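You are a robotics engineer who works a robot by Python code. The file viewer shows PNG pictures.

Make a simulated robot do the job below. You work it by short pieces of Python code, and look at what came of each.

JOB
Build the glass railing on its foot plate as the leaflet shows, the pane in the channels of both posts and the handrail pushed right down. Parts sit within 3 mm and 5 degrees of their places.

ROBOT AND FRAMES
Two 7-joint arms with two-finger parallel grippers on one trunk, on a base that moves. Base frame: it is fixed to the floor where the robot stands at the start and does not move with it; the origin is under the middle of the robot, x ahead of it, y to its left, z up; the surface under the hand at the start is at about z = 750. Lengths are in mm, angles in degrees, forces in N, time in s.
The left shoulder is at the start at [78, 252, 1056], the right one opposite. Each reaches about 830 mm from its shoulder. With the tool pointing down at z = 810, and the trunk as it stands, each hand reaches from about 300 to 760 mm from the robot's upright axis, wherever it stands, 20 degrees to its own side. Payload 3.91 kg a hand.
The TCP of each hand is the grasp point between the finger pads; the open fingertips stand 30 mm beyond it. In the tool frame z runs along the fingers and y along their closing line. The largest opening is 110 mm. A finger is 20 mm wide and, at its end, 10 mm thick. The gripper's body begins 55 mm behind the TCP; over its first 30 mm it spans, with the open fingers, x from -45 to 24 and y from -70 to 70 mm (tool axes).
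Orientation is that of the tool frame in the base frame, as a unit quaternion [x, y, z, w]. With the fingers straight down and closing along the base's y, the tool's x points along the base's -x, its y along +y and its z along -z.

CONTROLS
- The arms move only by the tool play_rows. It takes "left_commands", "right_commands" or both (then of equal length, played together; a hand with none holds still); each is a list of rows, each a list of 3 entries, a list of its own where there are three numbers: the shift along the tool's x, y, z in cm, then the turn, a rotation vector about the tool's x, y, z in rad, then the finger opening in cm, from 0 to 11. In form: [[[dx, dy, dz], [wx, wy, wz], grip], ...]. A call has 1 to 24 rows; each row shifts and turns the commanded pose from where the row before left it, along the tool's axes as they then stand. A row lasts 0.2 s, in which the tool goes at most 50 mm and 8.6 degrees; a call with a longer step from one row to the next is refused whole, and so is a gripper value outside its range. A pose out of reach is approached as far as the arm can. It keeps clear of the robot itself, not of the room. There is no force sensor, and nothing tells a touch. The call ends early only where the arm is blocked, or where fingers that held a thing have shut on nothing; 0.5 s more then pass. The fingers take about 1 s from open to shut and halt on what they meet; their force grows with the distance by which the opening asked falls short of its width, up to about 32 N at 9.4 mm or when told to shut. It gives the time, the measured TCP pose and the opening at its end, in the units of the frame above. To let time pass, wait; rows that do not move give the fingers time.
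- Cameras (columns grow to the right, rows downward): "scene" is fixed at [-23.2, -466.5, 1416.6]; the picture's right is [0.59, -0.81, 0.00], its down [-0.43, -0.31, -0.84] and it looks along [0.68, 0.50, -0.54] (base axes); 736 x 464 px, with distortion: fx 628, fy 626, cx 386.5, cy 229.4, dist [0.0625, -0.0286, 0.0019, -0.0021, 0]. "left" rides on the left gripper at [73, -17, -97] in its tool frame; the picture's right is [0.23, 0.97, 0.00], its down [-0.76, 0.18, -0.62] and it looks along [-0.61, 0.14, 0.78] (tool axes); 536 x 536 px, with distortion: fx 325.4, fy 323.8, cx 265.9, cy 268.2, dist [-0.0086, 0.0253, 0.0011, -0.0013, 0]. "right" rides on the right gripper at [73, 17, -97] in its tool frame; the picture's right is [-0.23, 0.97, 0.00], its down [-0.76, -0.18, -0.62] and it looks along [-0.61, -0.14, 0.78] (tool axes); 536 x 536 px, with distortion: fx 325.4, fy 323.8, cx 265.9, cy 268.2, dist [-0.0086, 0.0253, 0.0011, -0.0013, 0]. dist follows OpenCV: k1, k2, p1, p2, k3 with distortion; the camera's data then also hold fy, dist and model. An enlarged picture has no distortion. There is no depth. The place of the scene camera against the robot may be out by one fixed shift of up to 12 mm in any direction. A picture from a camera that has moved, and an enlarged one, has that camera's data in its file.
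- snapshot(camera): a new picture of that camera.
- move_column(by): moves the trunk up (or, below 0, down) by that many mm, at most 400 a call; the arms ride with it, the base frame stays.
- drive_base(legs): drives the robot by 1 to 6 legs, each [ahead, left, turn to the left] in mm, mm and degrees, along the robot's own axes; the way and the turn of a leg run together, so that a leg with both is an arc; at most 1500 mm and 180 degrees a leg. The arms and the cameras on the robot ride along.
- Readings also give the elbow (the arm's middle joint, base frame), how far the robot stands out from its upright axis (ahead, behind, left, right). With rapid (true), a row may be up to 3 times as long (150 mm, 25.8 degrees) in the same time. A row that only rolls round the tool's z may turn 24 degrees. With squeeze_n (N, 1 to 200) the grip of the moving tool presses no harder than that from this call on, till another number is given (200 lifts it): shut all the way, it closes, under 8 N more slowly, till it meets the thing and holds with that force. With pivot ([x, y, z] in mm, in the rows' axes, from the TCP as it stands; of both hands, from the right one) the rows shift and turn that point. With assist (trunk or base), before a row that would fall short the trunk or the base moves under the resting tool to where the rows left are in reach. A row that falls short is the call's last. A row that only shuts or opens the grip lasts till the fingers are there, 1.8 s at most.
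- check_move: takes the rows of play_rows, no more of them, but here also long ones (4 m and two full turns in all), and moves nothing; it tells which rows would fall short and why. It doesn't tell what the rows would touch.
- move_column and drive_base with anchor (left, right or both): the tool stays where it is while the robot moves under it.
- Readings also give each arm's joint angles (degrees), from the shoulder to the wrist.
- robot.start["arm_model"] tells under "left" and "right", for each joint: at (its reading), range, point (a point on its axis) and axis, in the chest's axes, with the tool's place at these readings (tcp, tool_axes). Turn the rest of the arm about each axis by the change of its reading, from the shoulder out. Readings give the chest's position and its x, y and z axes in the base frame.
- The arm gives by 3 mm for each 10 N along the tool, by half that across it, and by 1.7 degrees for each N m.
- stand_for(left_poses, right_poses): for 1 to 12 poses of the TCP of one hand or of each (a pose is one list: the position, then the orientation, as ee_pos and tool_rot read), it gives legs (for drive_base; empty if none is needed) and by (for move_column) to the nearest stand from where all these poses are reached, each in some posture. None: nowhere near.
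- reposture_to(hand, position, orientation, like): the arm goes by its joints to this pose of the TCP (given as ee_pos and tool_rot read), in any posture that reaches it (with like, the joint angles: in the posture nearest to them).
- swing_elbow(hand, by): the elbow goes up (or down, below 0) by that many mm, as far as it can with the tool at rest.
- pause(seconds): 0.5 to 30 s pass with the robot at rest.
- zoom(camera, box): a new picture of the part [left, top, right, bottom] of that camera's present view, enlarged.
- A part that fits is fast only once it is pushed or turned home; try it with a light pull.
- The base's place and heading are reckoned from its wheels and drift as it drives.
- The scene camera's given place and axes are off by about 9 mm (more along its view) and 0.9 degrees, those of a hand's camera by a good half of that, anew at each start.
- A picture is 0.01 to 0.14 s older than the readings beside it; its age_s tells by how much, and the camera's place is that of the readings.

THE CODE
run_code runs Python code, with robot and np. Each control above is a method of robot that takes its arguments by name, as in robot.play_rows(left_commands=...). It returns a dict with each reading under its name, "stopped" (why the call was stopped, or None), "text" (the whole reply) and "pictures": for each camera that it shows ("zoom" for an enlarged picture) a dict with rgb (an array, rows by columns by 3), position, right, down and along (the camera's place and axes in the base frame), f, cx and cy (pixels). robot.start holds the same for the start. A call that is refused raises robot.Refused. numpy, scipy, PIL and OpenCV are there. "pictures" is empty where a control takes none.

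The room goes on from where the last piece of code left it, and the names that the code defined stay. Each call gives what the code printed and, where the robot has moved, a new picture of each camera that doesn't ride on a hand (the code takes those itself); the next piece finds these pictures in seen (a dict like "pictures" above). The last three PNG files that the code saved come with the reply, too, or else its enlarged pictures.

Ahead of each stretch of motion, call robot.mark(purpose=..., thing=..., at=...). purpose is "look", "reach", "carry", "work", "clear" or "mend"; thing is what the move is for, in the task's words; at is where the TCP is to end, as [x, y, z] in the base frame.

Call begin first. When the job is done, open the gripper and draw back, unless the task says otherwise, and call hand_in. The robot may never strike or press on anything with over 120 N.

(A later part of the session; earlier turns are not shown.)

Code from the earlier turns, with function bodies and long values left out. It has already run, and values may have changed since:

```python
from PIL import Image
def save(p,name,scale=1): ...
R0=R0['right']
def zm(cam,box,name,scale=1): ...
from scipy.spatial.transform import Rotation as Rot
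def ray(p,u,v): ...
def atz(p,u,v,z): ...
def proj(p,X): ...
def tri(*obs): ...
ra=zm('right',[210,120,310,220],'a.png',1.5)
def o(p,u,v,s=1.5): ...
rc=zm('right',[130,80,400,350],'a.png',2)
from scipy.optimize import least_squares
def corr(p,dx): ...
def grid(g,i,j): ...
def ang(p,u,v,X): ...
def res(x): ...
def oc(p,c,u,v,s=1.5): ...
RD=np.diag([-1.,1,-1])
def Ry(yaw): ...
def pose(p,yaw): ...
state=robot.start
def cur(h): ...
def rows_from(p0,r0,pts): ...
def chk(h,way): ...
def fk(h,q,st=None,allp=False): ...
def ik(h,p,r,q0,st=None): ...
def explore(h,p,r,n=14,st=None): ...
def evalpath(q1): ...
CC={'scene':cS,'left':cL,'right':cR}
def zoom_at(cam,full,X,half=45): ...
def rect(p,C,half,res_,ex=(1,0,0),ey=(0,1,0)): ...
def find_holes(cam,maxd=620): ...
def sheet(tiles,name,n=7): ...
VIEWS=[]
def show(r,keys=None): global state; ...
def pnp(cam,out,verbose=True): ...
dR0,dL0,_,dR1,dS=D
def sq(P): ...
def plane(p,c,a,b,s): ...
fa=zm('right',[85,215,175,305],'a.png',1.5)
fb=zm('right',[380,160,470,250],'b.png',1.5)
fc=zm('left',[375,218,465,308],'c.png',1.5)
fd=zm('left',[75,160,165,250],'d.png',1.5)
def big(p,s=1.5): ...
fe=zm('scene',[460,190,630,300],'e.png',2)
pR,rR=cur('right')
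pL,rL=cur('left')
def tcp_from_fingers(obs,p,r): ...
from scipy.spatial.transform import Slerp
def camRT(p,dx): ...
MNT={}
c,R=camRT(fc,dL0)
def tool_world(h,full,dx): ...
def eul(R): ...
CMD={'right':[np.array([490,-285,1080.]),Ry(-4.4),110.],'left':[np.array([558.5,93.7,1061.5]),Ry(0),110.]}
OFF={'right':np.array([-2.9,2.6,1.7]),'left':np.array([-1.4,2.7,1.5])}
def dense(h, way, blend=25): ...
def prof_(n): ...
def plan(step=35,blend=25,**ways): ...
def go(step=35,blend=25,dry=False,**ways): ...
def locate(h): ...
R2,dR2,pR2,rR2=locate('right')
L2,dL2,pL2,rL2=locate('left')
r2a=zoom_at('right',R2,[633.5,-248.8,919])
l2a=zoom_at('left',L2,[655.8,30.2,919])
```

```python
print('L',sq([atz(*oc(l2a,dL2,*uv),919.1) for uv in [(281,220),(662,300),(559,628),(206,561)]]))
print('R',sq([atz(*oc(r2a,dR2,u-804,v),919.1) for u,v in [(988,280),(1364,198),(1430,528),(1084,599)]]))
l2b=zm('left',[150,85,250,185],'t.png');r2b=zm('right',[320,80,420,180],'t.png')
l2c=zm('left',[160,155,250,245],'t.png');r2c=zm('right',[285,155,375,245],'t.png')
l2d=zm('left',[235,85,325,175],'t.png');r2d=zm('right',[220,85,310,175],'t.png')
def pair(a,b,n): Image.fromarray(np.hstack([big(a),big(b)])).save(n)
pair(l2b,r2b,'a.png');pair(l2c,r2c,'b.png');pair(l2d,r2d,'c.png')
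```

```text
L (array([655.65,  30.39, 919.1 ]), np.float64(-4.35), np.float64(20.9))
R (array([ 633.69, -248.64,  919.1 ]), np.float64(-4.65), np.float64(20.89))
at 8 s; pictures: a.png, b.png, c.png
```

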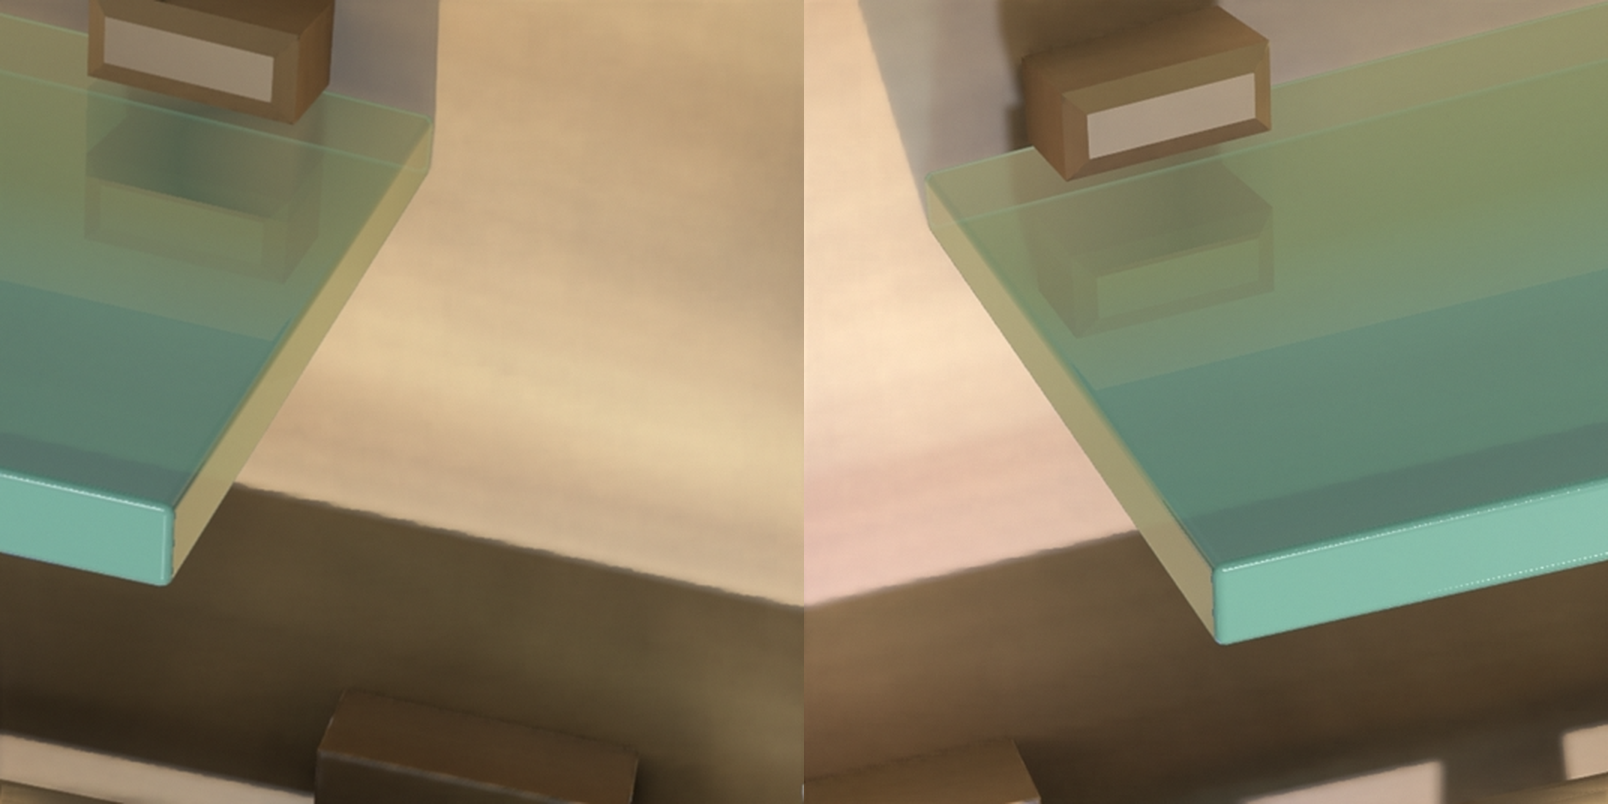

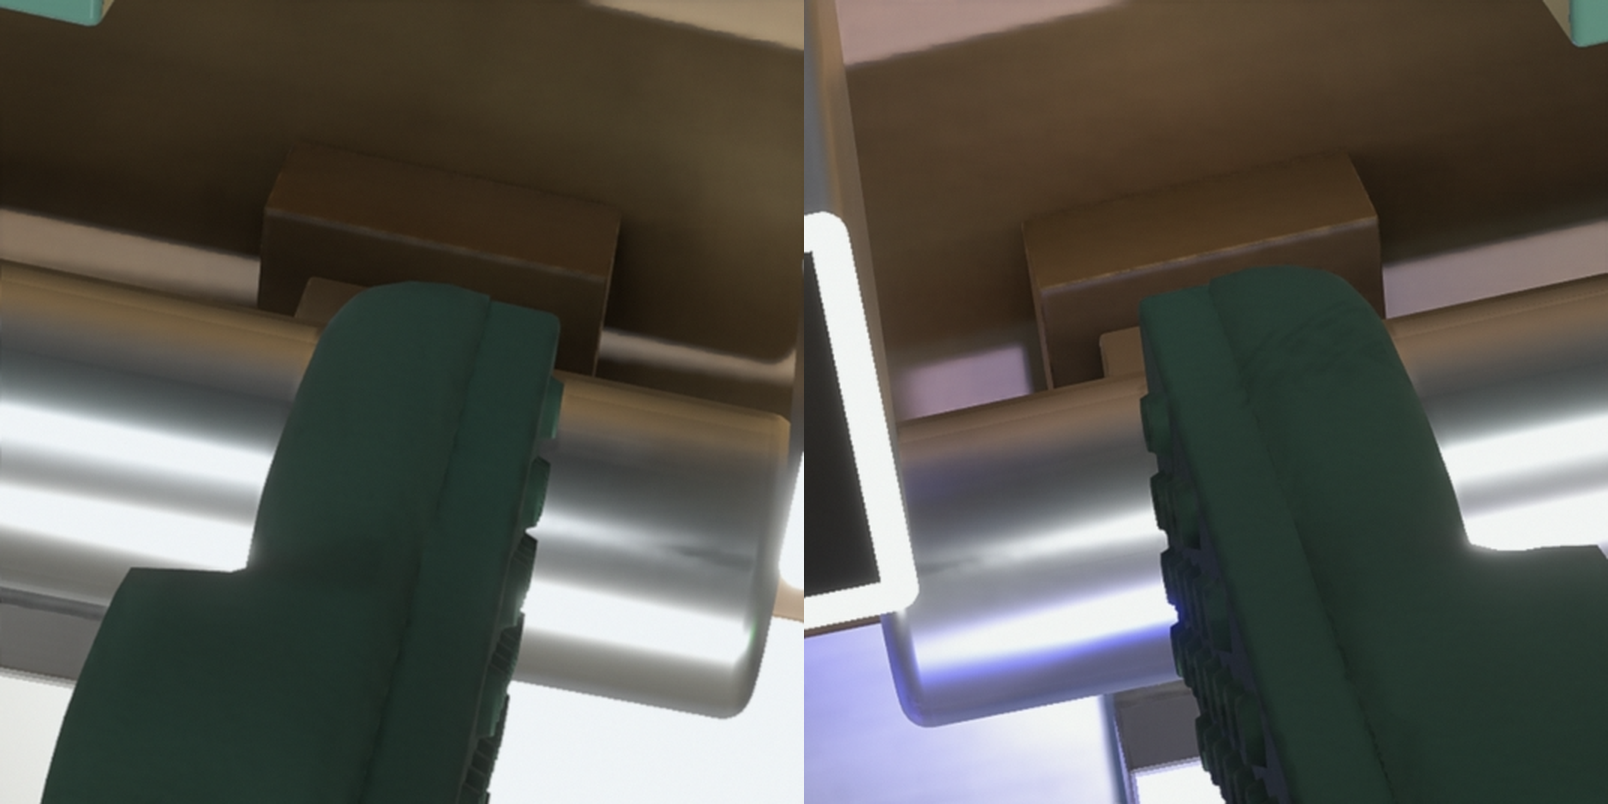

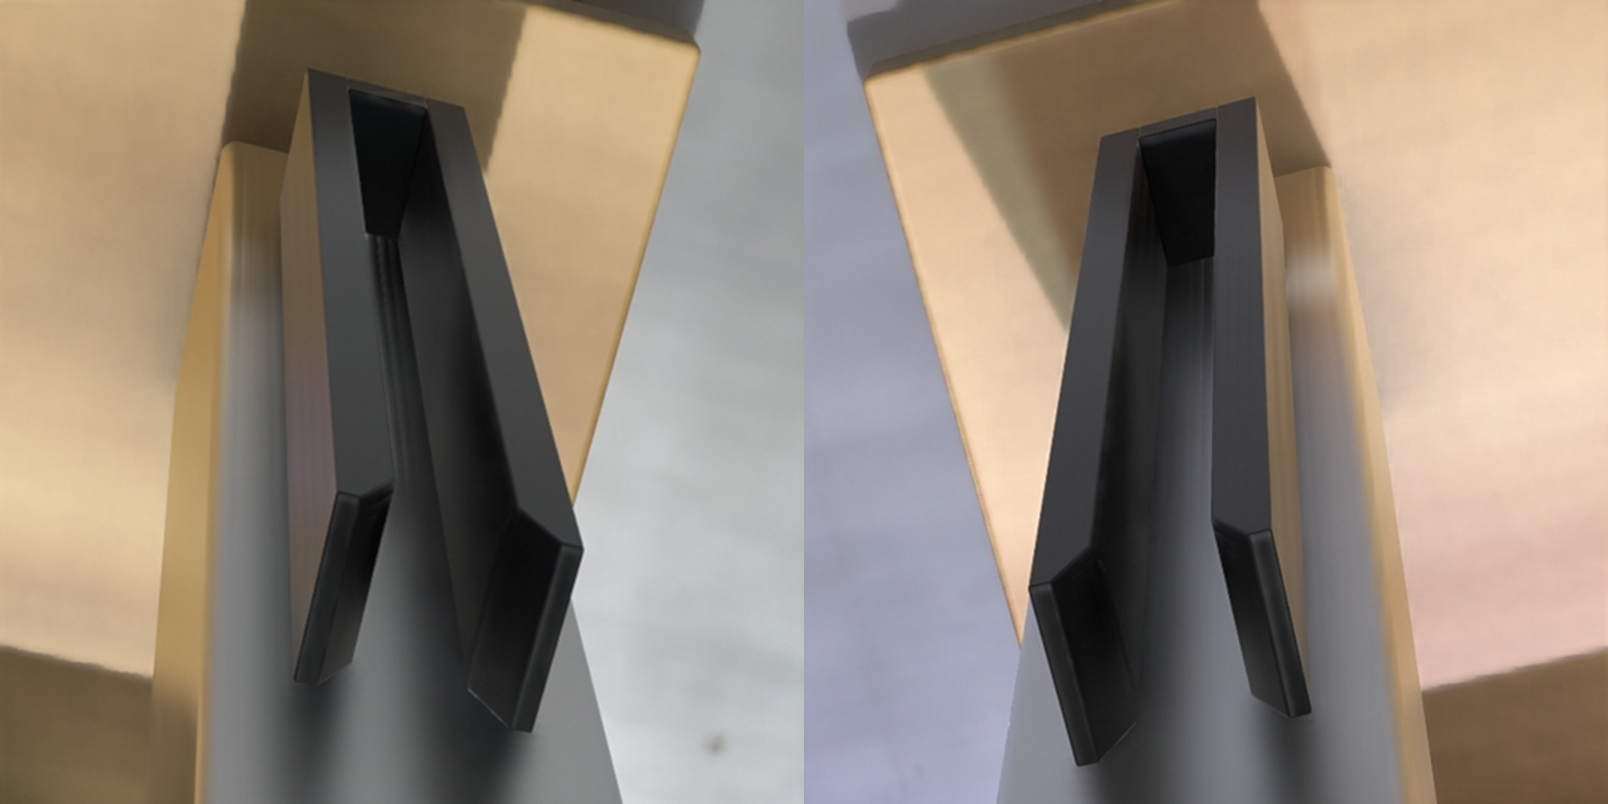

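```python
OFF['right']=pR2-CMD['right'][0];OFF['left']=pL2-CMD['left'][0]
def grip(squeeze=None,**gs):
    kw={h+'_commands':[[[0,0,0],[0,0,0],g/10]] for h,g in gs.items()}
    if squeeze: kw['squeeze_n']=squeeze
    r=robot.play_rows(**kw)
    for h,g in gs.items(): CMD[h][2]=g
    show(r)
robot.mark(purpose='reach',thing='posts',at=[634,-251,910])
go(step=25,right=[([630.7,-248.4,912],-4.65,42)],left=[([655.65,30.4,909],-4.4,42)])
grip(right=0,left=0)
```

```text
4 rows; every row is in reach
t 9.2 stopped None
left [658.6, 27.6, 909.1] yaw,ry,rx [-4.47  0.23 -0.11] gap 42.2 [127.4, -2.5, -92.1, 38.7, 95.0, -92.4, 36.8] elbow [407.8, 209.7, 1083.2]
right [632.9, -250.4, 911.5] yaw,ry,rx [-4.59  0.   -0.11] gap 43.5 [131.0, 33.5, -97.1, 70.8, 97.3, -90.2, 41.5] elbow [370.8, -412.2, 1098.3]
chest [61.3, 0.1, 1067.9] [-1.0, 3.5, -0.2]
right read-cmd [-1.28  0.38  1.09]
left read-cmd [ 1.31 -0.3  -0.16]
t 9.7 stopped None
left [658.5, 27.7, 909.4] yaw,ry,rx [-4.47  0.12 -0.11] gap 24.6 [127.4, -2.5, -92.0, 38.7, 94.9, -92.4, 36.8] elbow [407.8, 209.7, 1083.2]
right [632.9, -250.3, 911.4] yaw,ry,rx [-4.59 -0.11 -0.12] gap 24.9 [131.0, 33.5, -97.0, 70.8, 97.3, -90.1, 41.5] elbow [370.8, -412.2, 1098.3]
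chest [61.2, 0.2, 1067.9] [-1.0, 3.5, -0.2]
at 10 s; pictures: scene
```

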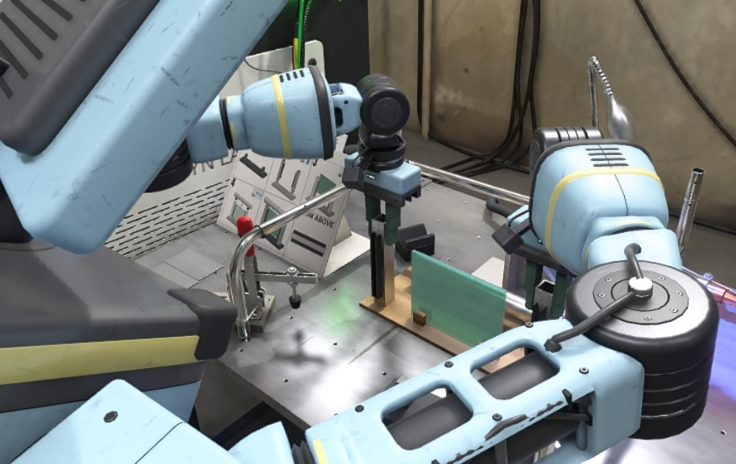

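```python
R3,dR3,pR3,rR3=locate('right');L3,dL3,pL3,rL3=locate('left')
BOXR=[190,100,360,270];BOXL=[190,100,360,270]
r3a=zm('right',BOXR,'t.png');l3a=zm('left',BOXL,'t.png')
r3b=zm('right',[220,105,310,195],'t.png');l3b=zm('left',[235,105,325,195],'t.png')
pair(L3,R3,'a.png');pair(l3a,r3a,'b.png');pair(l3b,r3b,'c.png')
```

```text
right 5 [ 2.52 -1.28 -2.44  0.18 -0.14 -0.08] rms mrad 0.046 sd [0.2  0.27 0.1  0.04 0.03 0.02]
right TCP world [ 629.65 -248.63  912.26] eul [-4.67 -0.13 -0.18] cmd eul [-4.65  0.   -0.  ] world-cmd [-4.53  2.15  1.85] world-read [-3.25  1.67  0.86]
left 4 [-4.05 -1.7  -1.1  -0.03  0.41  0.29] rms mrad 0.044 sd [0.22 0.22 0.17 0.03 0.04 0.03]
left TCP world [656.13  29.91 910.85] eul [-4.45  0.07 -0.13] cmd eul [-4.4  0.  -0. ] world-cmd [-1.15  2.01  1.6 ] world-read [-2.37  2.21  1.45]
at 10 s; pictures: a.png, b.png, c.png
```

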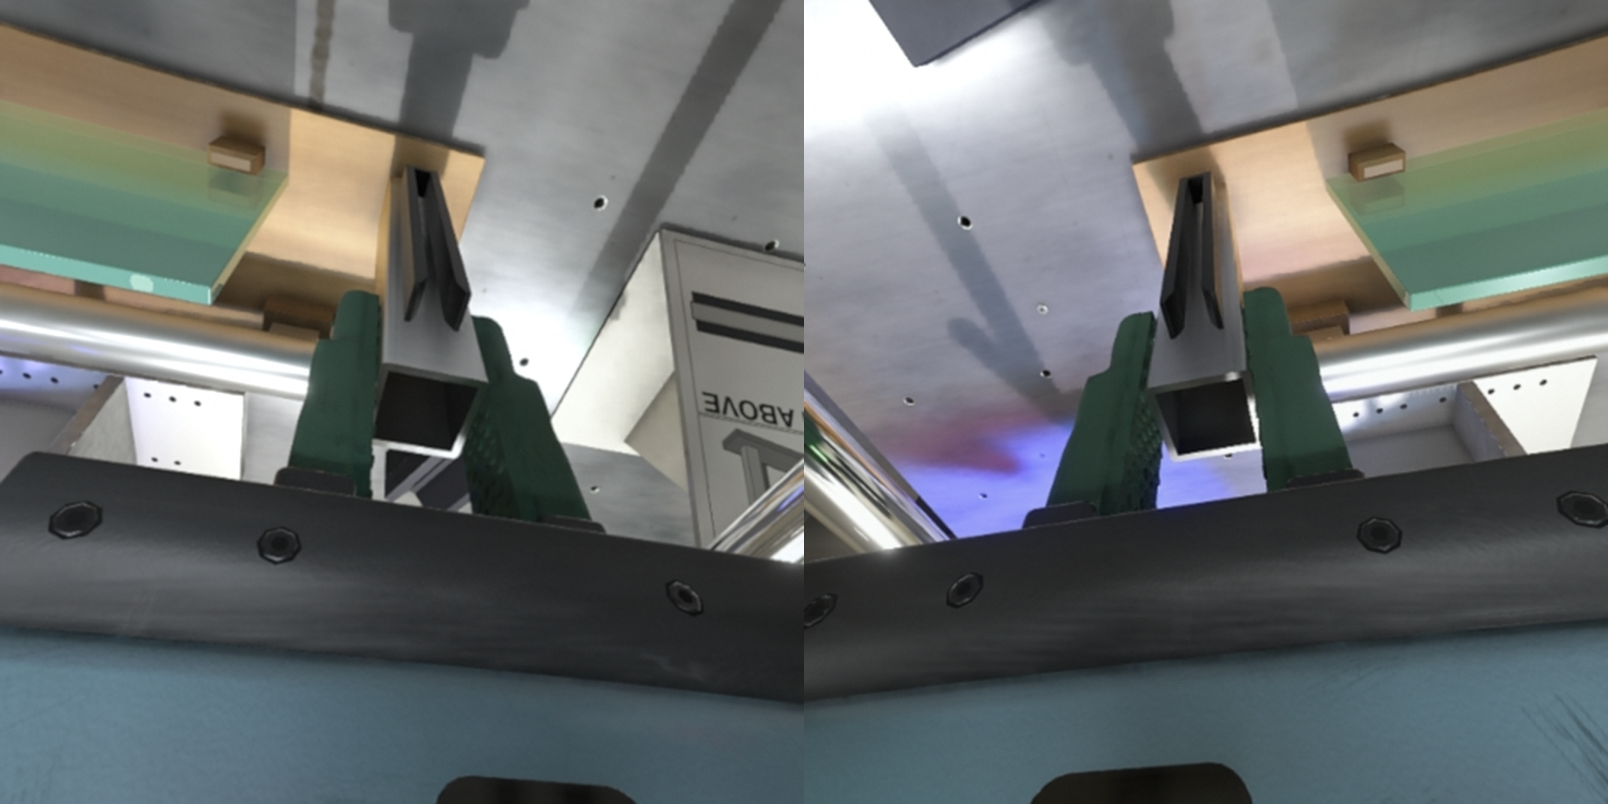

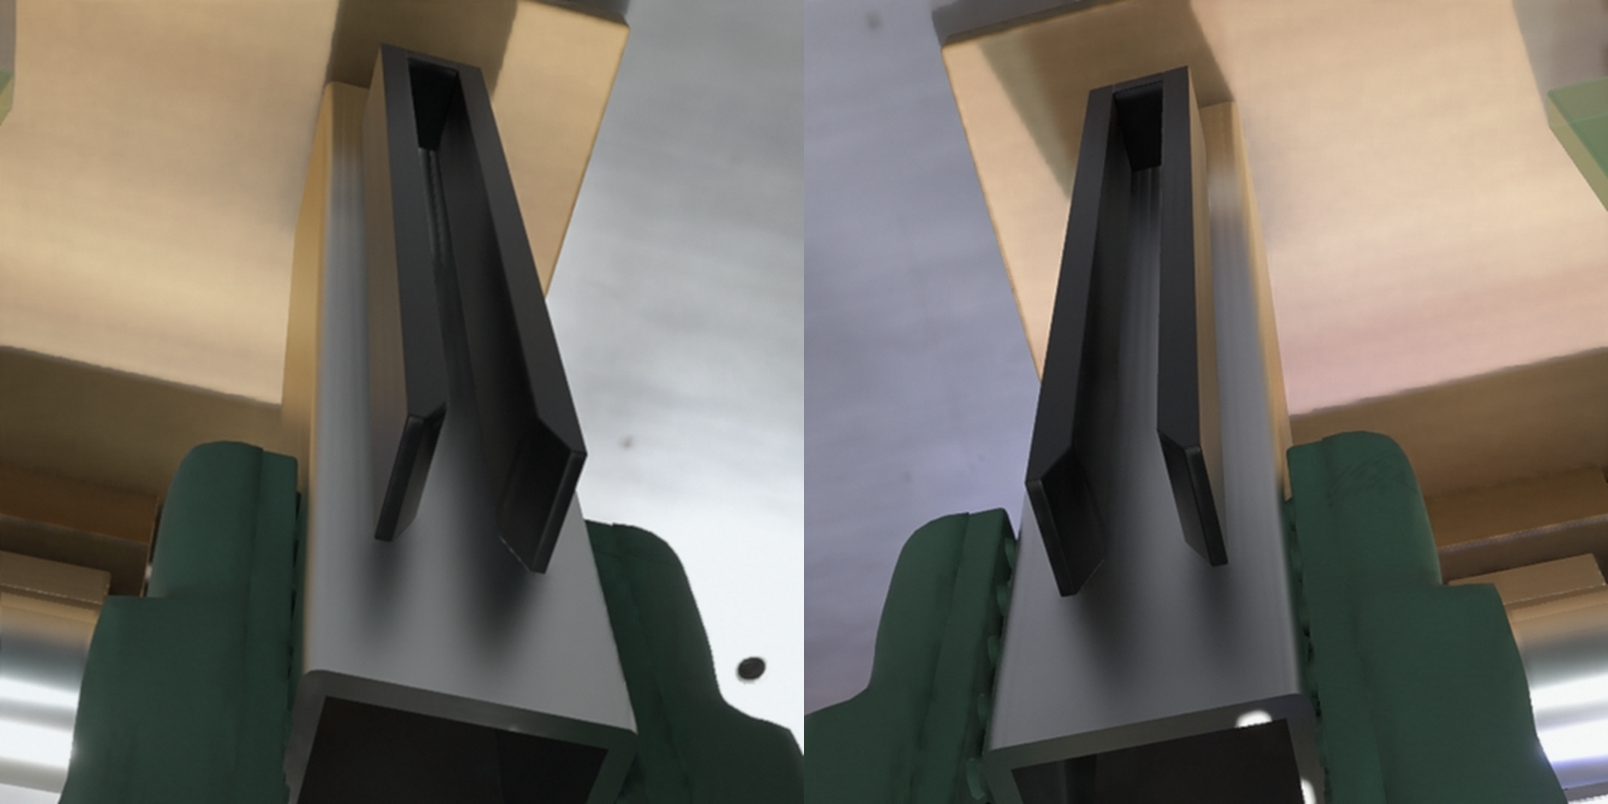

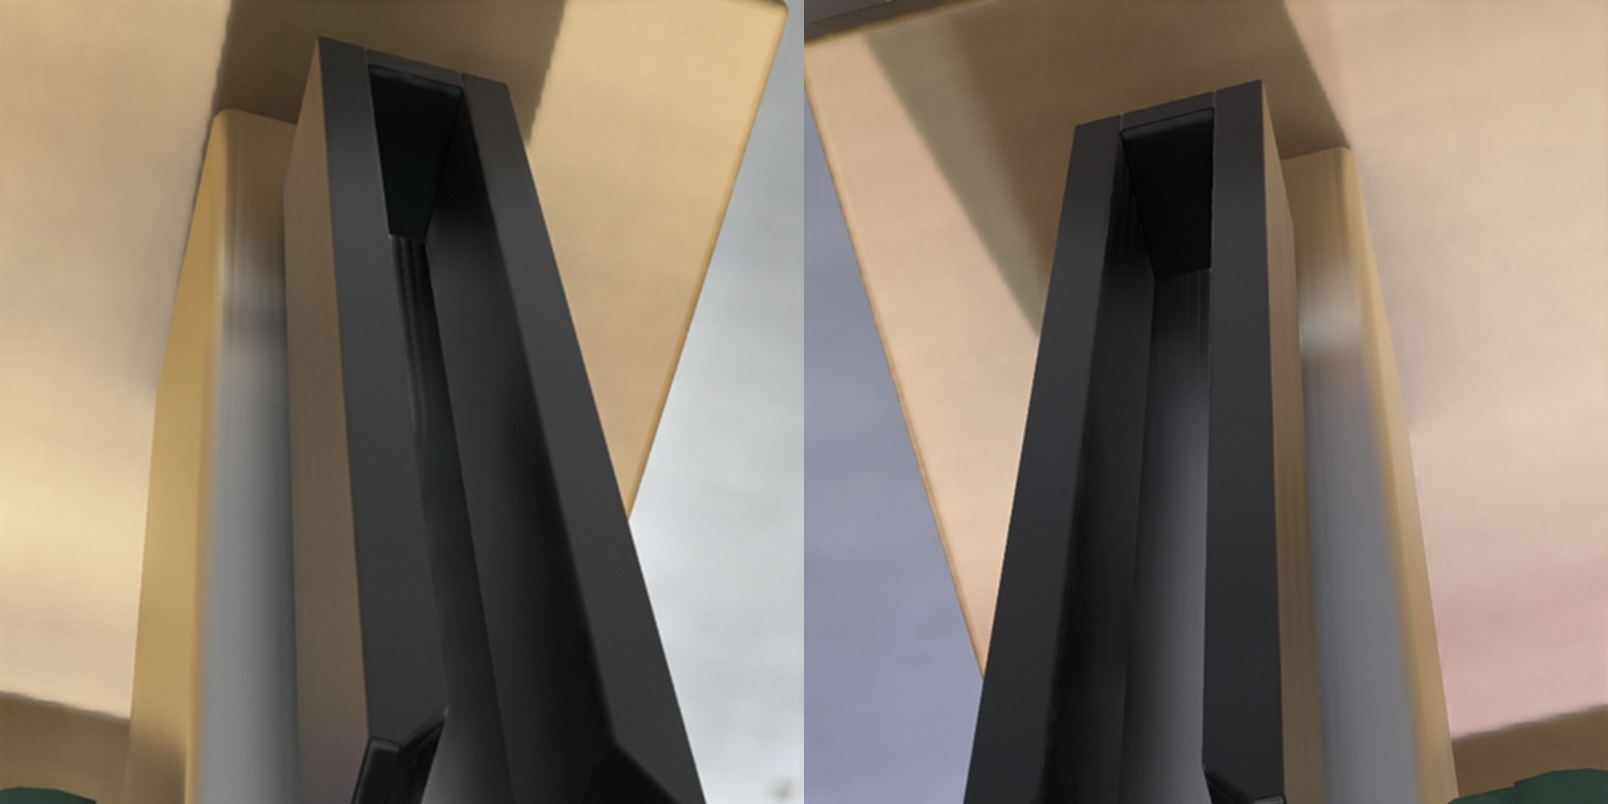

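```python
def Rz(a): return Rot.from_euler('z',a,degrees=True)
def post_pts(m):
    d,w,a,b=m
    return dict(tf0=[-12.5-d,-w,-a],tf1=[-12.5-d,w,-a],tb0=[-12.5,-w,-a],tb1=[-12.5,w,-a],bf0=[-12.5-d,-w,-b],bf1=[-12.5-d,w,-b],i0=[-10.5,-10.5,0],i1=[-10.5,10.5,0])
obsR={k:oc(r2d,dR2,u-804,v) for k,(u,v) in dict(tf0=(1029,585),tf1=(1270,530),tb0=(1077,767),tb1=(1311,713),bf0=(1101,136),bf1=(1255,97)).items()}
obsL={k:oc(l2d,dL2,u,v) for k,(u,v) in dict(tf0=(337,491),tf1=(583,548),tb0=(294,681),tb1=(531,733),bf0=(308,68),bf1=(465,107)).items()}
def f(m):
    r=[]
    for ob,c,y in((obsR,[633.69,-248.64,919.1],-4.6),(obsL,[655.65,30.39,919.1],-4.5)):
        for k,a in ob.items(): r+=list(ang(*a,c+Rz(y).apply(post_pts(m)[k])))
    return r
s=least_squares(f,[12,6.5,18,145]);PM=s.x;print(PM,s.fun)
def fit_post(ob,c0,yaw):
    def f(x):
        R=Rot.from_rotvec(np.radians(x[3:]))*Rz(yaw);r=[]
        for k,a in ob: r+=list(ang(*a,x[:3]+R.apply(post_pts(PM)[k]))/.6)
        return np.r_[r,x[3:]/1.]
    s=least_squares(f,np.r_[c0,0,0,0]);R=Rot.from_rotvec(np.radians(s.x[3:]))*Rz(yaw)
    print('top',s.x[:3],'tilt',s.x[3:],'bottom',s.x[:3]+R.apply([0,0,-160]),'rms',np.sqrt(np.mean(s.fun**2)).round(2));return s.x[:3],R
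FR=dict(tf0=(1026,483),tf1=(1199,446),tb0=(1061,597),tb1=(1228,563),bf0=(1090,90),bf1=(1187,66),i0=(1011,769),i1=(1287,719))
FL=dict(tf0=(407,414),tf1=(587,453),tb0=(375,538),tb1=(545,574),bf0=(383,43),bf1=(482,68),i0=(326,696),i1=(607,749))
cP,rP=fit_post([(k,oc(r3a,dR3,u-804,v)) for k,(u,v) in FR.items()]+[('bf0',oc(r3b,dR3,1076-804,126)),('bf1',oc(r3b,dR3,1260-804,80))],[633.7,-248.6,919],-4.6)
HELD={'right':(rR3.inv().apply(cP-pR3),rR3.inv()*rP)}
cP,rP=fit_post([(k,oc(l3a,dL3,u,v)) for k,(u,v) in FL.items()]+[('bf0',oc(l3b,dL3,319,36)),('bf1',oc(l3b,dL3,506,84))],[655.7,30.4,919],-4.5)
HELD['left']=(rL3.inv().apply(cP-pL3),rL3.inv()*rP)
print(HELD['right'][0],HELD['left'][0])
SR=np.array([502.77,-315.02]);SL=np.array([487.59,-125.75]);YAW=4.6
def tcp_for(h,c,R):
    Rt=R*HELD[h][1].inv();return np.array(c,float)-Rt.apply(HELD[h][0]),Rt
p,Rt=tcp_for('right',[*SR,804+160+8],Rz(YAW-90));print(p,eul(Rt))
p,Rt=tcp_for('left',[*SL,804+160+8],Rz(YAW+90));print(p,eul(Rt))
```

```text
[ 10.97   7.13  20.24 140.  ] [ 0.18  0.54  0.48 -0.39  0.57 -0.11  0.23  0.16  0.3   0.39  0.44 -0.07
  0.42 -0.06  0.39 -0.22  0.12 -0.02  0.03  0.01  0.   -0.14 -0.28 -0.09]
top [ 633.87 -248.9   918.4 ] tilt [-0.04  0.05 -0.08] bottom [ 633.73 -249.    758.4 ] rms 0.65
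top [655.82  30.02 919.05] tilt [0.1  0.04 0.13] bottom [655.72  30.29 759.05] rms 0.77
[-4.25  0.06 -6.13] [ 0.33  0.07 -8.2 ]
[ 502.36 -310.81  965.85] [-85.39   0.11  -0.2 ]
[ 487.66 -125.42  963.8 ] [94.52 -0.23  0.  ]
at 10 s; pictures: none, as the robot has not moved
```

```python
OFF['right']=pR3-CMD['right'][0];OFF['left']=pL3-CMD['left'][0]
robot.mark(purpose='carry',thing='right post',at=[506,-310,966])
go(step=32,blend=20,right=[([629.65,-248.63,982],-4.65,0),([512,-280,976],-85.4,0),([501.3,-307.8,968],-85.4,0)]);
```

```text
17 rows; every row is in reach
t 13.6 stopped None
left [658.6, 27.6, 909.4] yaw,ry,rx [-4.47  0.23 -0.11] gap 24.9 [127.6, -2.5, -92.0, 38.7, 94.9, -92.5, 36.8] elbow [407.8, 209.7, 1083.2]
right [505.8, -309.2, 966.0] yaw,ry,rx [-85.06   0.16  -0.01] gap 24.9 [141.3, 56.5, -97.2, 103.7, 102.1, -95.8, 132.3] elbow [276.1, -512.1, 1120.1]
chest [61.5, 0.1, 1067.2] [-1.0, 3.5, -0.2]
right read-cmd [-0.03  0.75 -0.15]
at 14 s; pictures: scene
```

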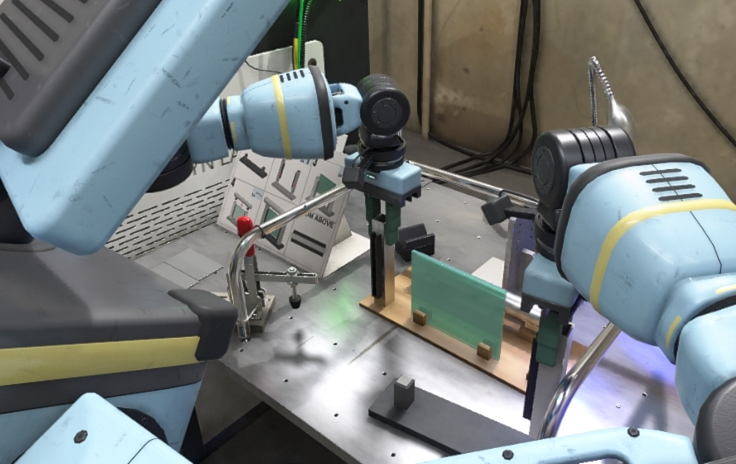

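```python
R4,dR4,pR4,rR4=locate('right')
r4a=zm('right',BOXR,'t.png');r4b=zm('right',[220,105,310,195],'t.png')
save(R4,'a.png',2);pair(r4a,r4b,'b.png')
s4=zm('scene',[465,320,665,446],'c.png',2)
```

```text
right 4 [-4.17  1.03 -2.18  0.31 -0.27 -0.09] rms mrad 0.064 sd [0.37 0.83 0.28 0.15 0.05 0.02]
right TCP world [ 501.39 -307.47  967.92] eul [-85.15   0.14   0.07] cmd eul [-85.4   0.   -0. ] world-cmd [-4.44  2.49  1.77] world-read [-4.41  1.73  1.92]
at 14 s; pictures: a.png, b.png, c.png
```

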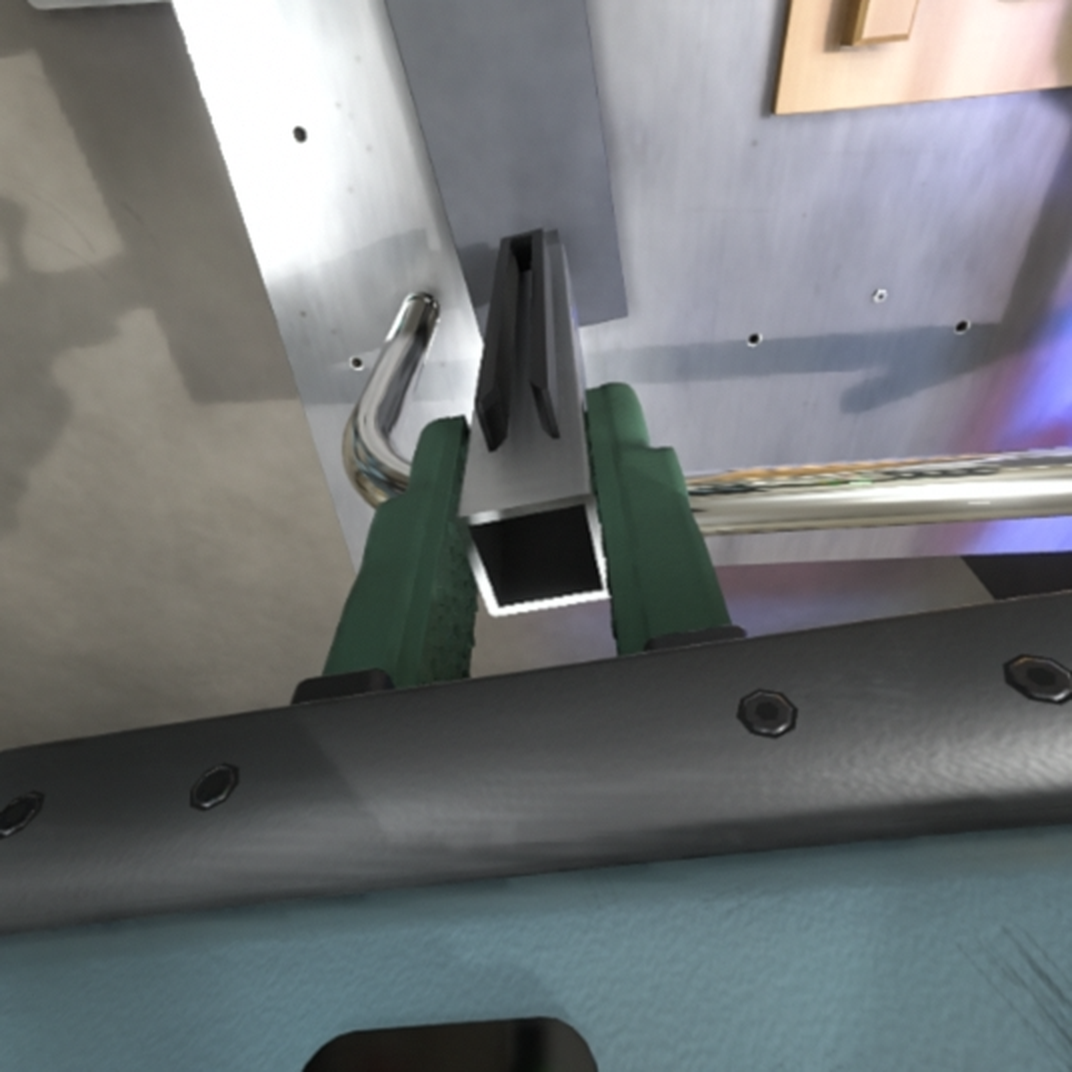

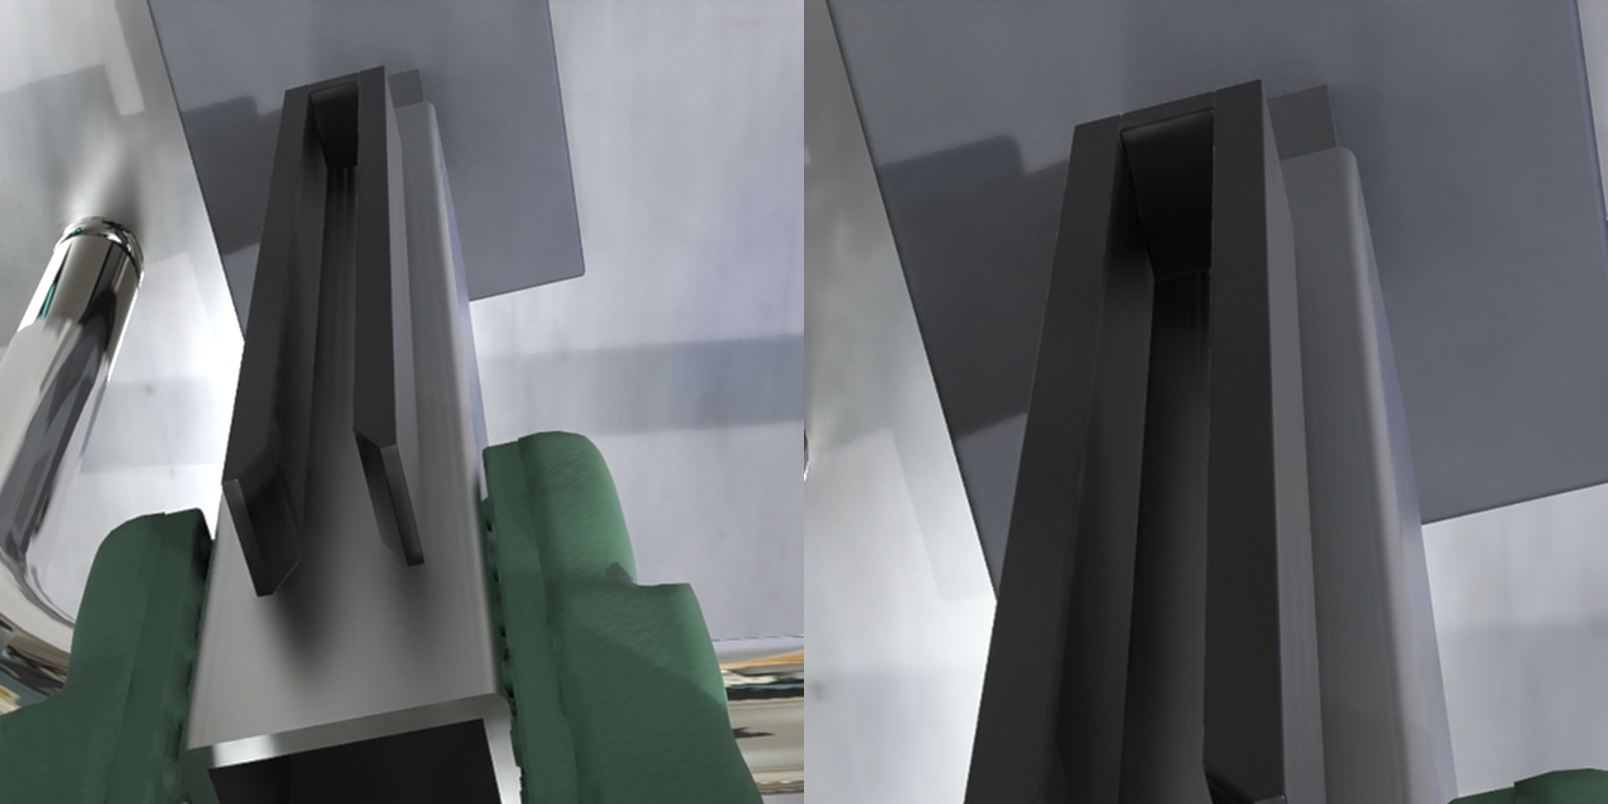

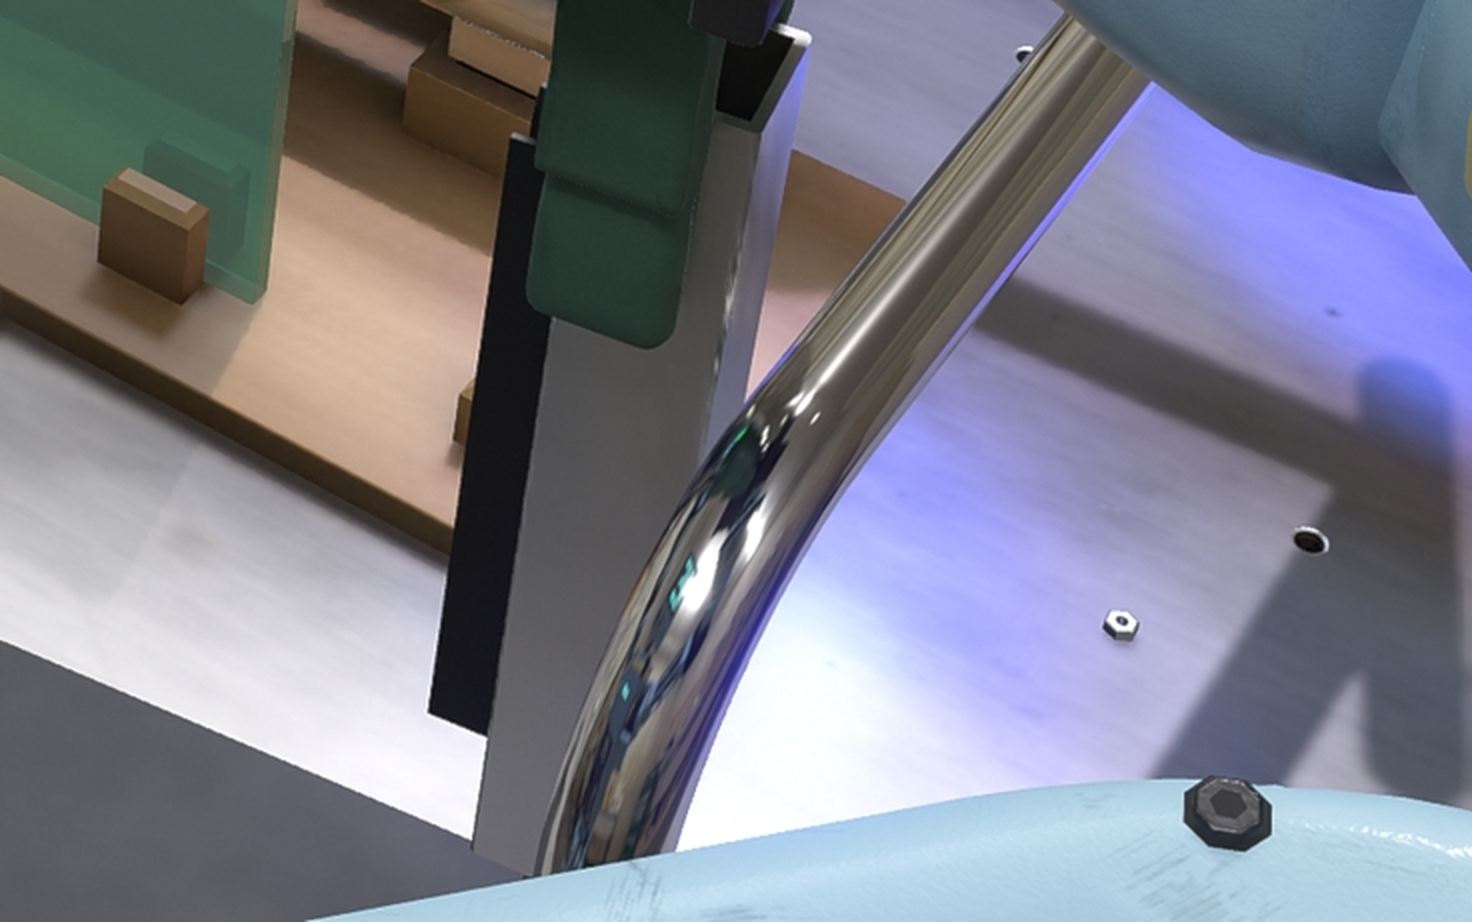

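```python
obs=[(k,oc(r4a,dR4,u-804,v)) for k,(u,v) in FR.items()]+[('bf0',oc(r4b,dR4,1076-804,126)),('bf1',oc(r4b,dR4,1260-804,80))]
cP,rP=fit_post(obs,[502,-312,974],-85.4)
cP,rP=fit_post(obs+[('bf0',oc(s4,dS,429,712,2)),('tf0',oc(s4,dS,511,138,2))]*4,[502,-312,974],-85.4)
print('tri bf0',tri(oc(s4,dS,429,712,2),oc(r4b,dR4,1076-804,126)),cP+rP.apply(post_pts(PM)['bf0']))
print('spigot centre from base corner',atz(*oc(r4b,dR4,1326-804,85),763.7)-Rz(YAW).apply([10.05,10.05,0]))
print('plate corner',tri(oc(r4a,dR4,585,274),oc(ra,dR0,243,622)))
sil=[oc(s4,dS,*uv,2) for uv in [(800,338),(1000,92),(880,443),(1130,117)]]+[oc(R4,dR4,*uv,2) for uv in [(700,477),(1060,451),(700,535),(1060,516)]]+[oc(rc,dR0,*uv,2) for uv in [(329,690),(437,1020),(420,660),(515,1010)]]
def f(x):
    a=np.array([500,x[0],x[1]]);b=np.array([650,x[2],x[3]]);u=(b-a)/np.linalg.norm(b-a);r=[]
    for ob in sil:
        o_,d=ray(*ob);n=np.cross(u,d);n/=np.linalg.norm(n);r.append(abs(n@(o_-a))-x[4])
    return r
s=least_squares(f,[-338,925,-347.5,923,9]);print(s.x,s.fun)
```

```text
top [ 501.82 -311.7   974.05] tilt [0.27 0.03 0.23] bottom [ 501.73 -310.94  814.05] rms 0.65
top [ 501.85 -311.5   974.37] tilt [0.22 0.04 0.23] bottom [ 501.75 -310.89  814.37] rms 0.61
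tri bf0 (array([ 492.78, -288.18,  834.55]), [0.014921720070218922, 0.01492172007027253]) [ 492.68 -288.18  834.46]
spigot centre from base corner [ 502.19 -315.12  763.7 ]
plate corner (array([ 539.61, -346.81,  762.46]), [0.057961957215023466, 0.0579619572150299])
[-338.    923.55 -347.7   924.09    8.54] [-0.   -0.17  0.29  0.33 -1.32 -0.24 -0.26 -0.07 -0.14 -0.05  0.76  0.88]
at 14 s; pictures: none, as the robot has not moved
```

```python
def held_update(h,c,R):
    # the held thing's pose against the commanded tool pose, so that goals can be given for the thing itself
    HELD[h]=(CMD[h][1].inv().apply(c-OFF[h]-CMD[h][0]),CMD[h][1].inv()*R)
OFF['right']=pR4-CMD['right'][0];held_update('right',cP,rP)
Rg=Rot.from_euler('x',-.1,degrees=True)*Rz(YAW-90)
w=[(*tcp_for('right',[502.5,-314.5,z],Rg),0) for z in (969,952)]
robot.mark(purpose='carry',thing='right post',at=list(map(float,w[-1][0]-OFF['right'])))
go(step=6,blend=2,right=w)
R5,dR5,pR5,rR5=locate('right')
r5a=zm('right',BOXR,'t.png');r5b=zm('right',[220,105,310,195],'t.png')
pair(r5a,r5b,'b.png')
s5=zm('scene',[465,320,665,446],'c.png',2)
```

```text
6 rows; every row is in reach
t 15.1 stopped None
left [658.6, 27.6, 909.4] yaw,ry,rx [-4.47  0.23 -0.11] gap 24.9 [127.6, -2.5, -92.0, 38.7, 94.9, -92.5, 36.8] elbow [407.8, 209.7, 1083.2]
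right [505.6, -313.2, 943.3] yaw,ry,rx [-85.7   -0.17  -0.32] gap 24.9 [139.0, 57.4, -98.0, 104.8, 99.7, -93.6, 132.7] elbow [274.8, -515.2, 1109.9]
chest [61.4, 0.1, 1067.2] [-1.0, 3.5, -0.2]
right read-cmd [-0.9  -0.21 -0.46]
right 4 [-4.49  0.77 -0.17  0.37 -0.15 -0.08] rms mrad 0.055 sd [0.3  0.65 0.22 0.13 0.04 0.02]
right TCP world [ 502.1  -311.47  945.27] eul [-85.66  -0.12  -0.19] cmd eul [-85.63  -0.04  -0.32] world-cmd [-4.4   1.52  1.51] world-read [-3.5   1.73  1.97]
at 15 s; pictures: scene, t.png, b.png, c.png
```

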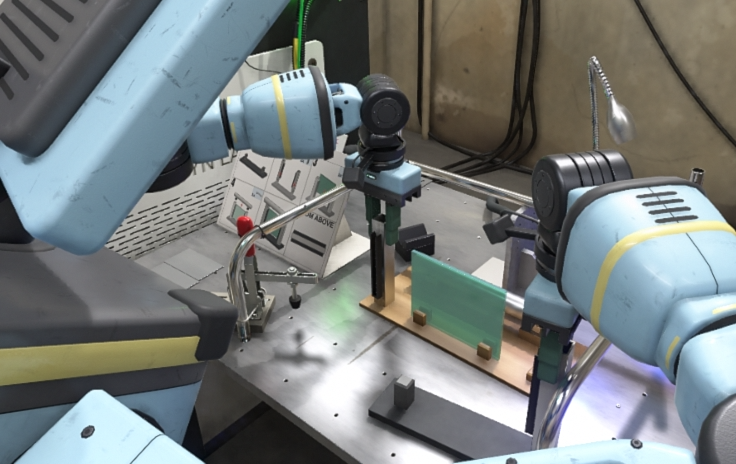

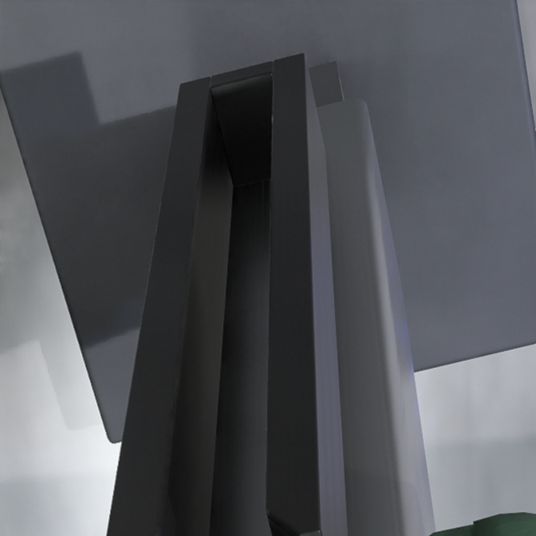

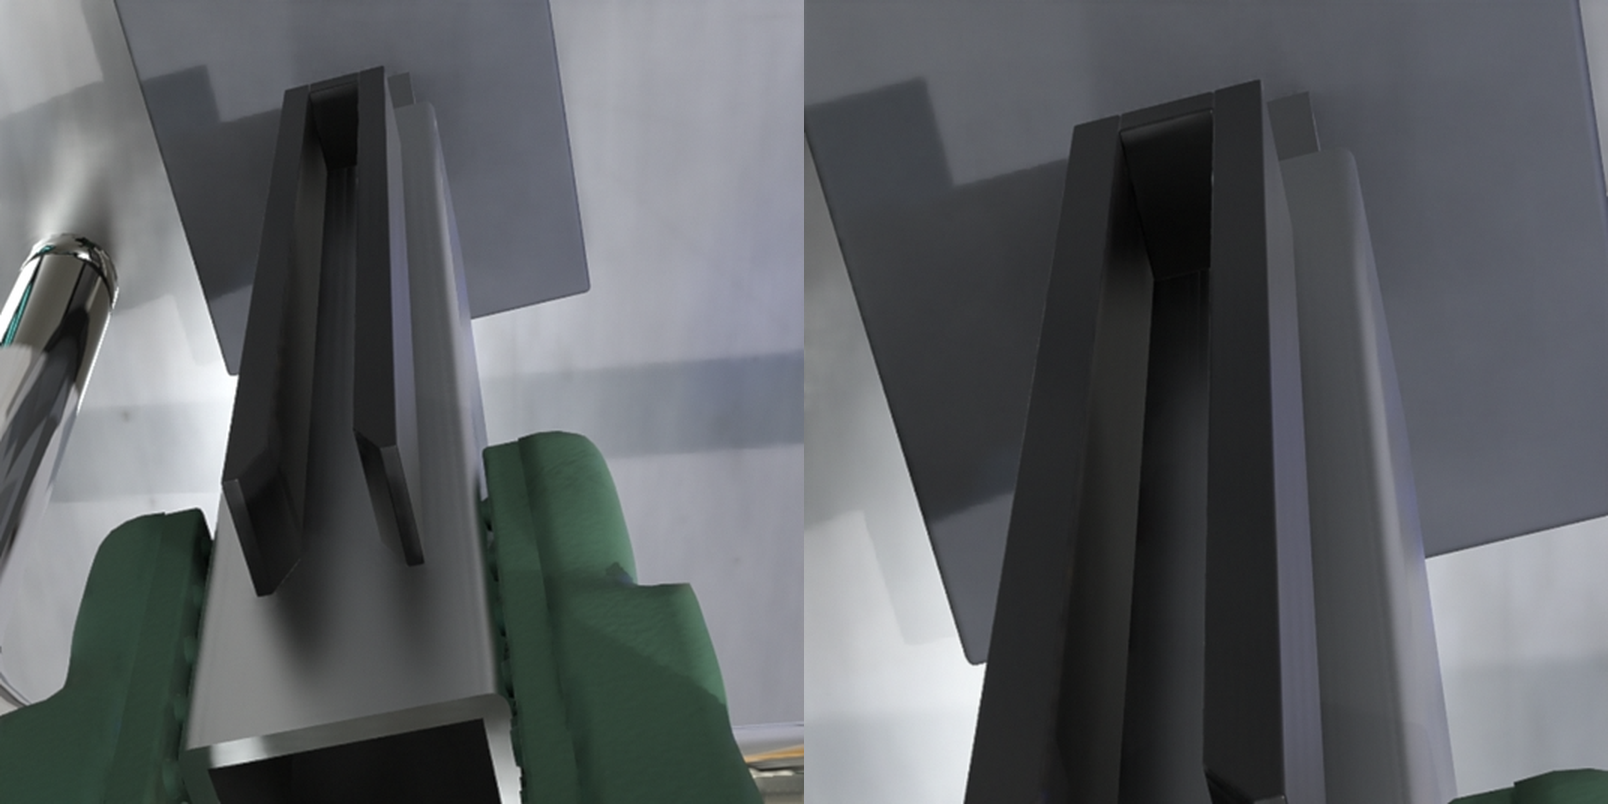

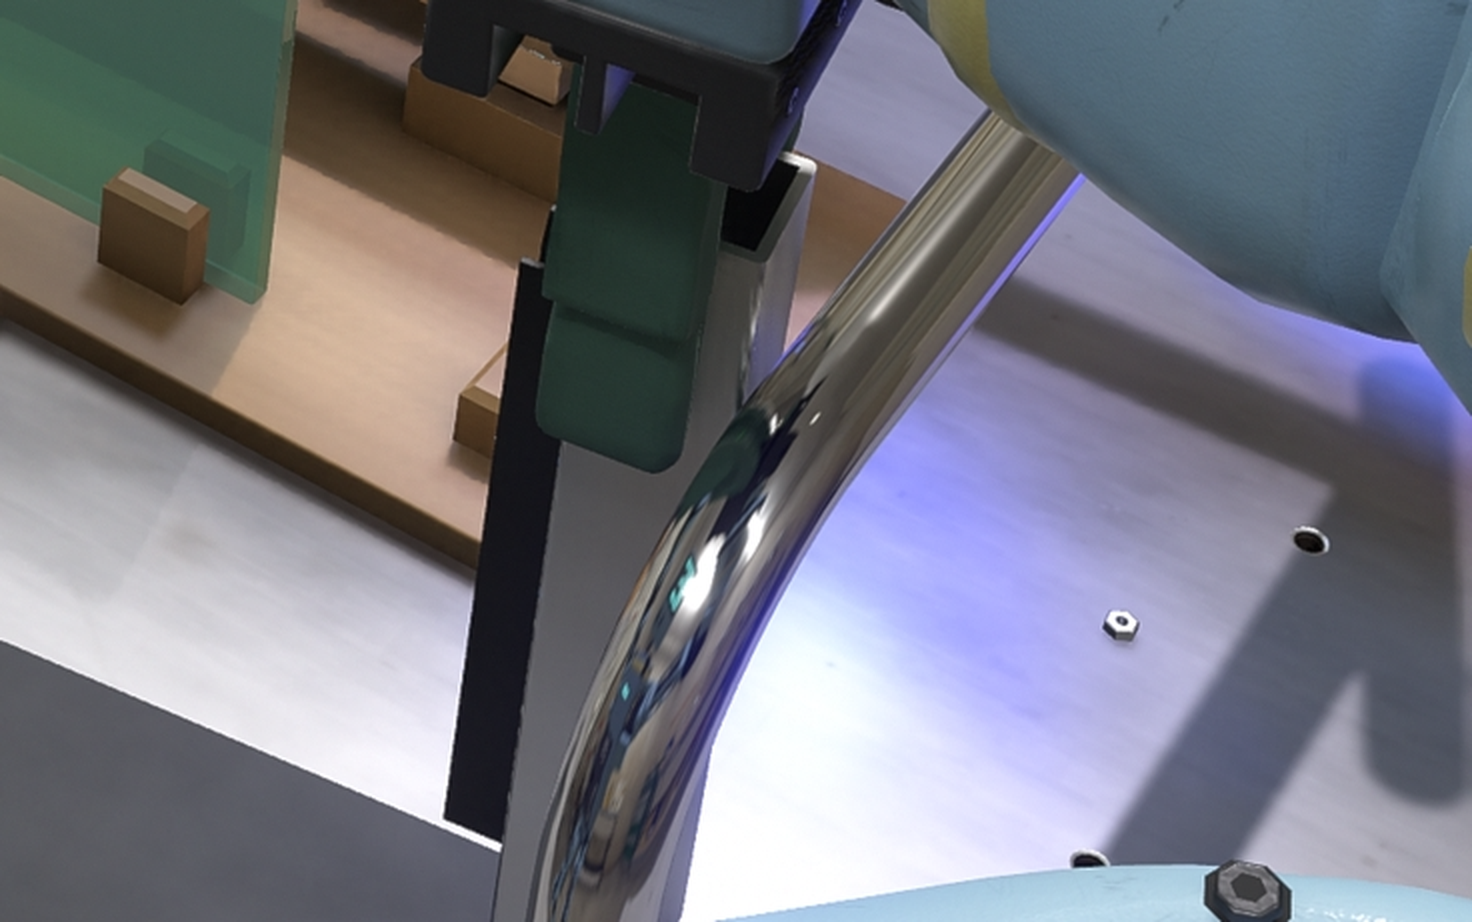

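```python
def zm(cam,box,name=None,scale=1):
    z=robot.zoom(camera=cam,box=box)['pictures']['zoom']
    if name and name!='t.png': save(z,name,scale)
    return z
OFF['right']=np.array([-4.4,1.8,1.6])
w=[(*tcp_for('right',[502.5,-314.7,z],Rg),0) for z in (918.5,)]
robot.mark(purpose='work',thing='right post',at=list(map(float,w[-1][0]-OFF['right'])))
go(step=8,blend=2,right=w)
R5,dR5,pR5,rR5=locate('right')
r5a=zm('right',BOXR);r5b=zm('right',[220,105,310,195])
pair(r5a,r5b,'b.png')
s5=zm('scene',[465,330,665,456],'c.png',2)
```

```text
6 rows; every row is in reach
t 16.6 stopped None
left [657.5, 27.6, 910.1] yaw,ry,rx [-4.36 -0.11 -0.  ] gap 24.9 [127.5, -2.4, -92.0, 38.9, 94.9, -92.3, 36.9] elbow [407.8, 209.7, 1083.2]
right [505.8, -313.9, 916.2] yaw,ry,rx [-85.7   -0.02  -0.49] gap 24.9 [137.5, 57.6, -100.8, 105.5, 97.9, -89.9, 132.9] elbow [279.3, -516.8, 1103.8]
chest [60.7, 0.2, 1067.1] [-1.0, 3.5, -0.2]
right read-cmd [-0.66 -1.4   5.77]
right 6 [-4.3   0.89 -0.49  0.15 -0.14 -0.14] rms mrad 0.104 sd [0.17 0.2  0.08 0.04 0.03 0.01]
right TCP world [ 501.8  -310.48  916.91] eul [-85.69  -0.02  -0.43] cmd eul [-85.63  -0.04  -0.32] world-cmd [-4.65  2.02  6.48] world-read [-4.    3.42  0.71]
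at 17 s; pictures: scene, b.png, c.png
```

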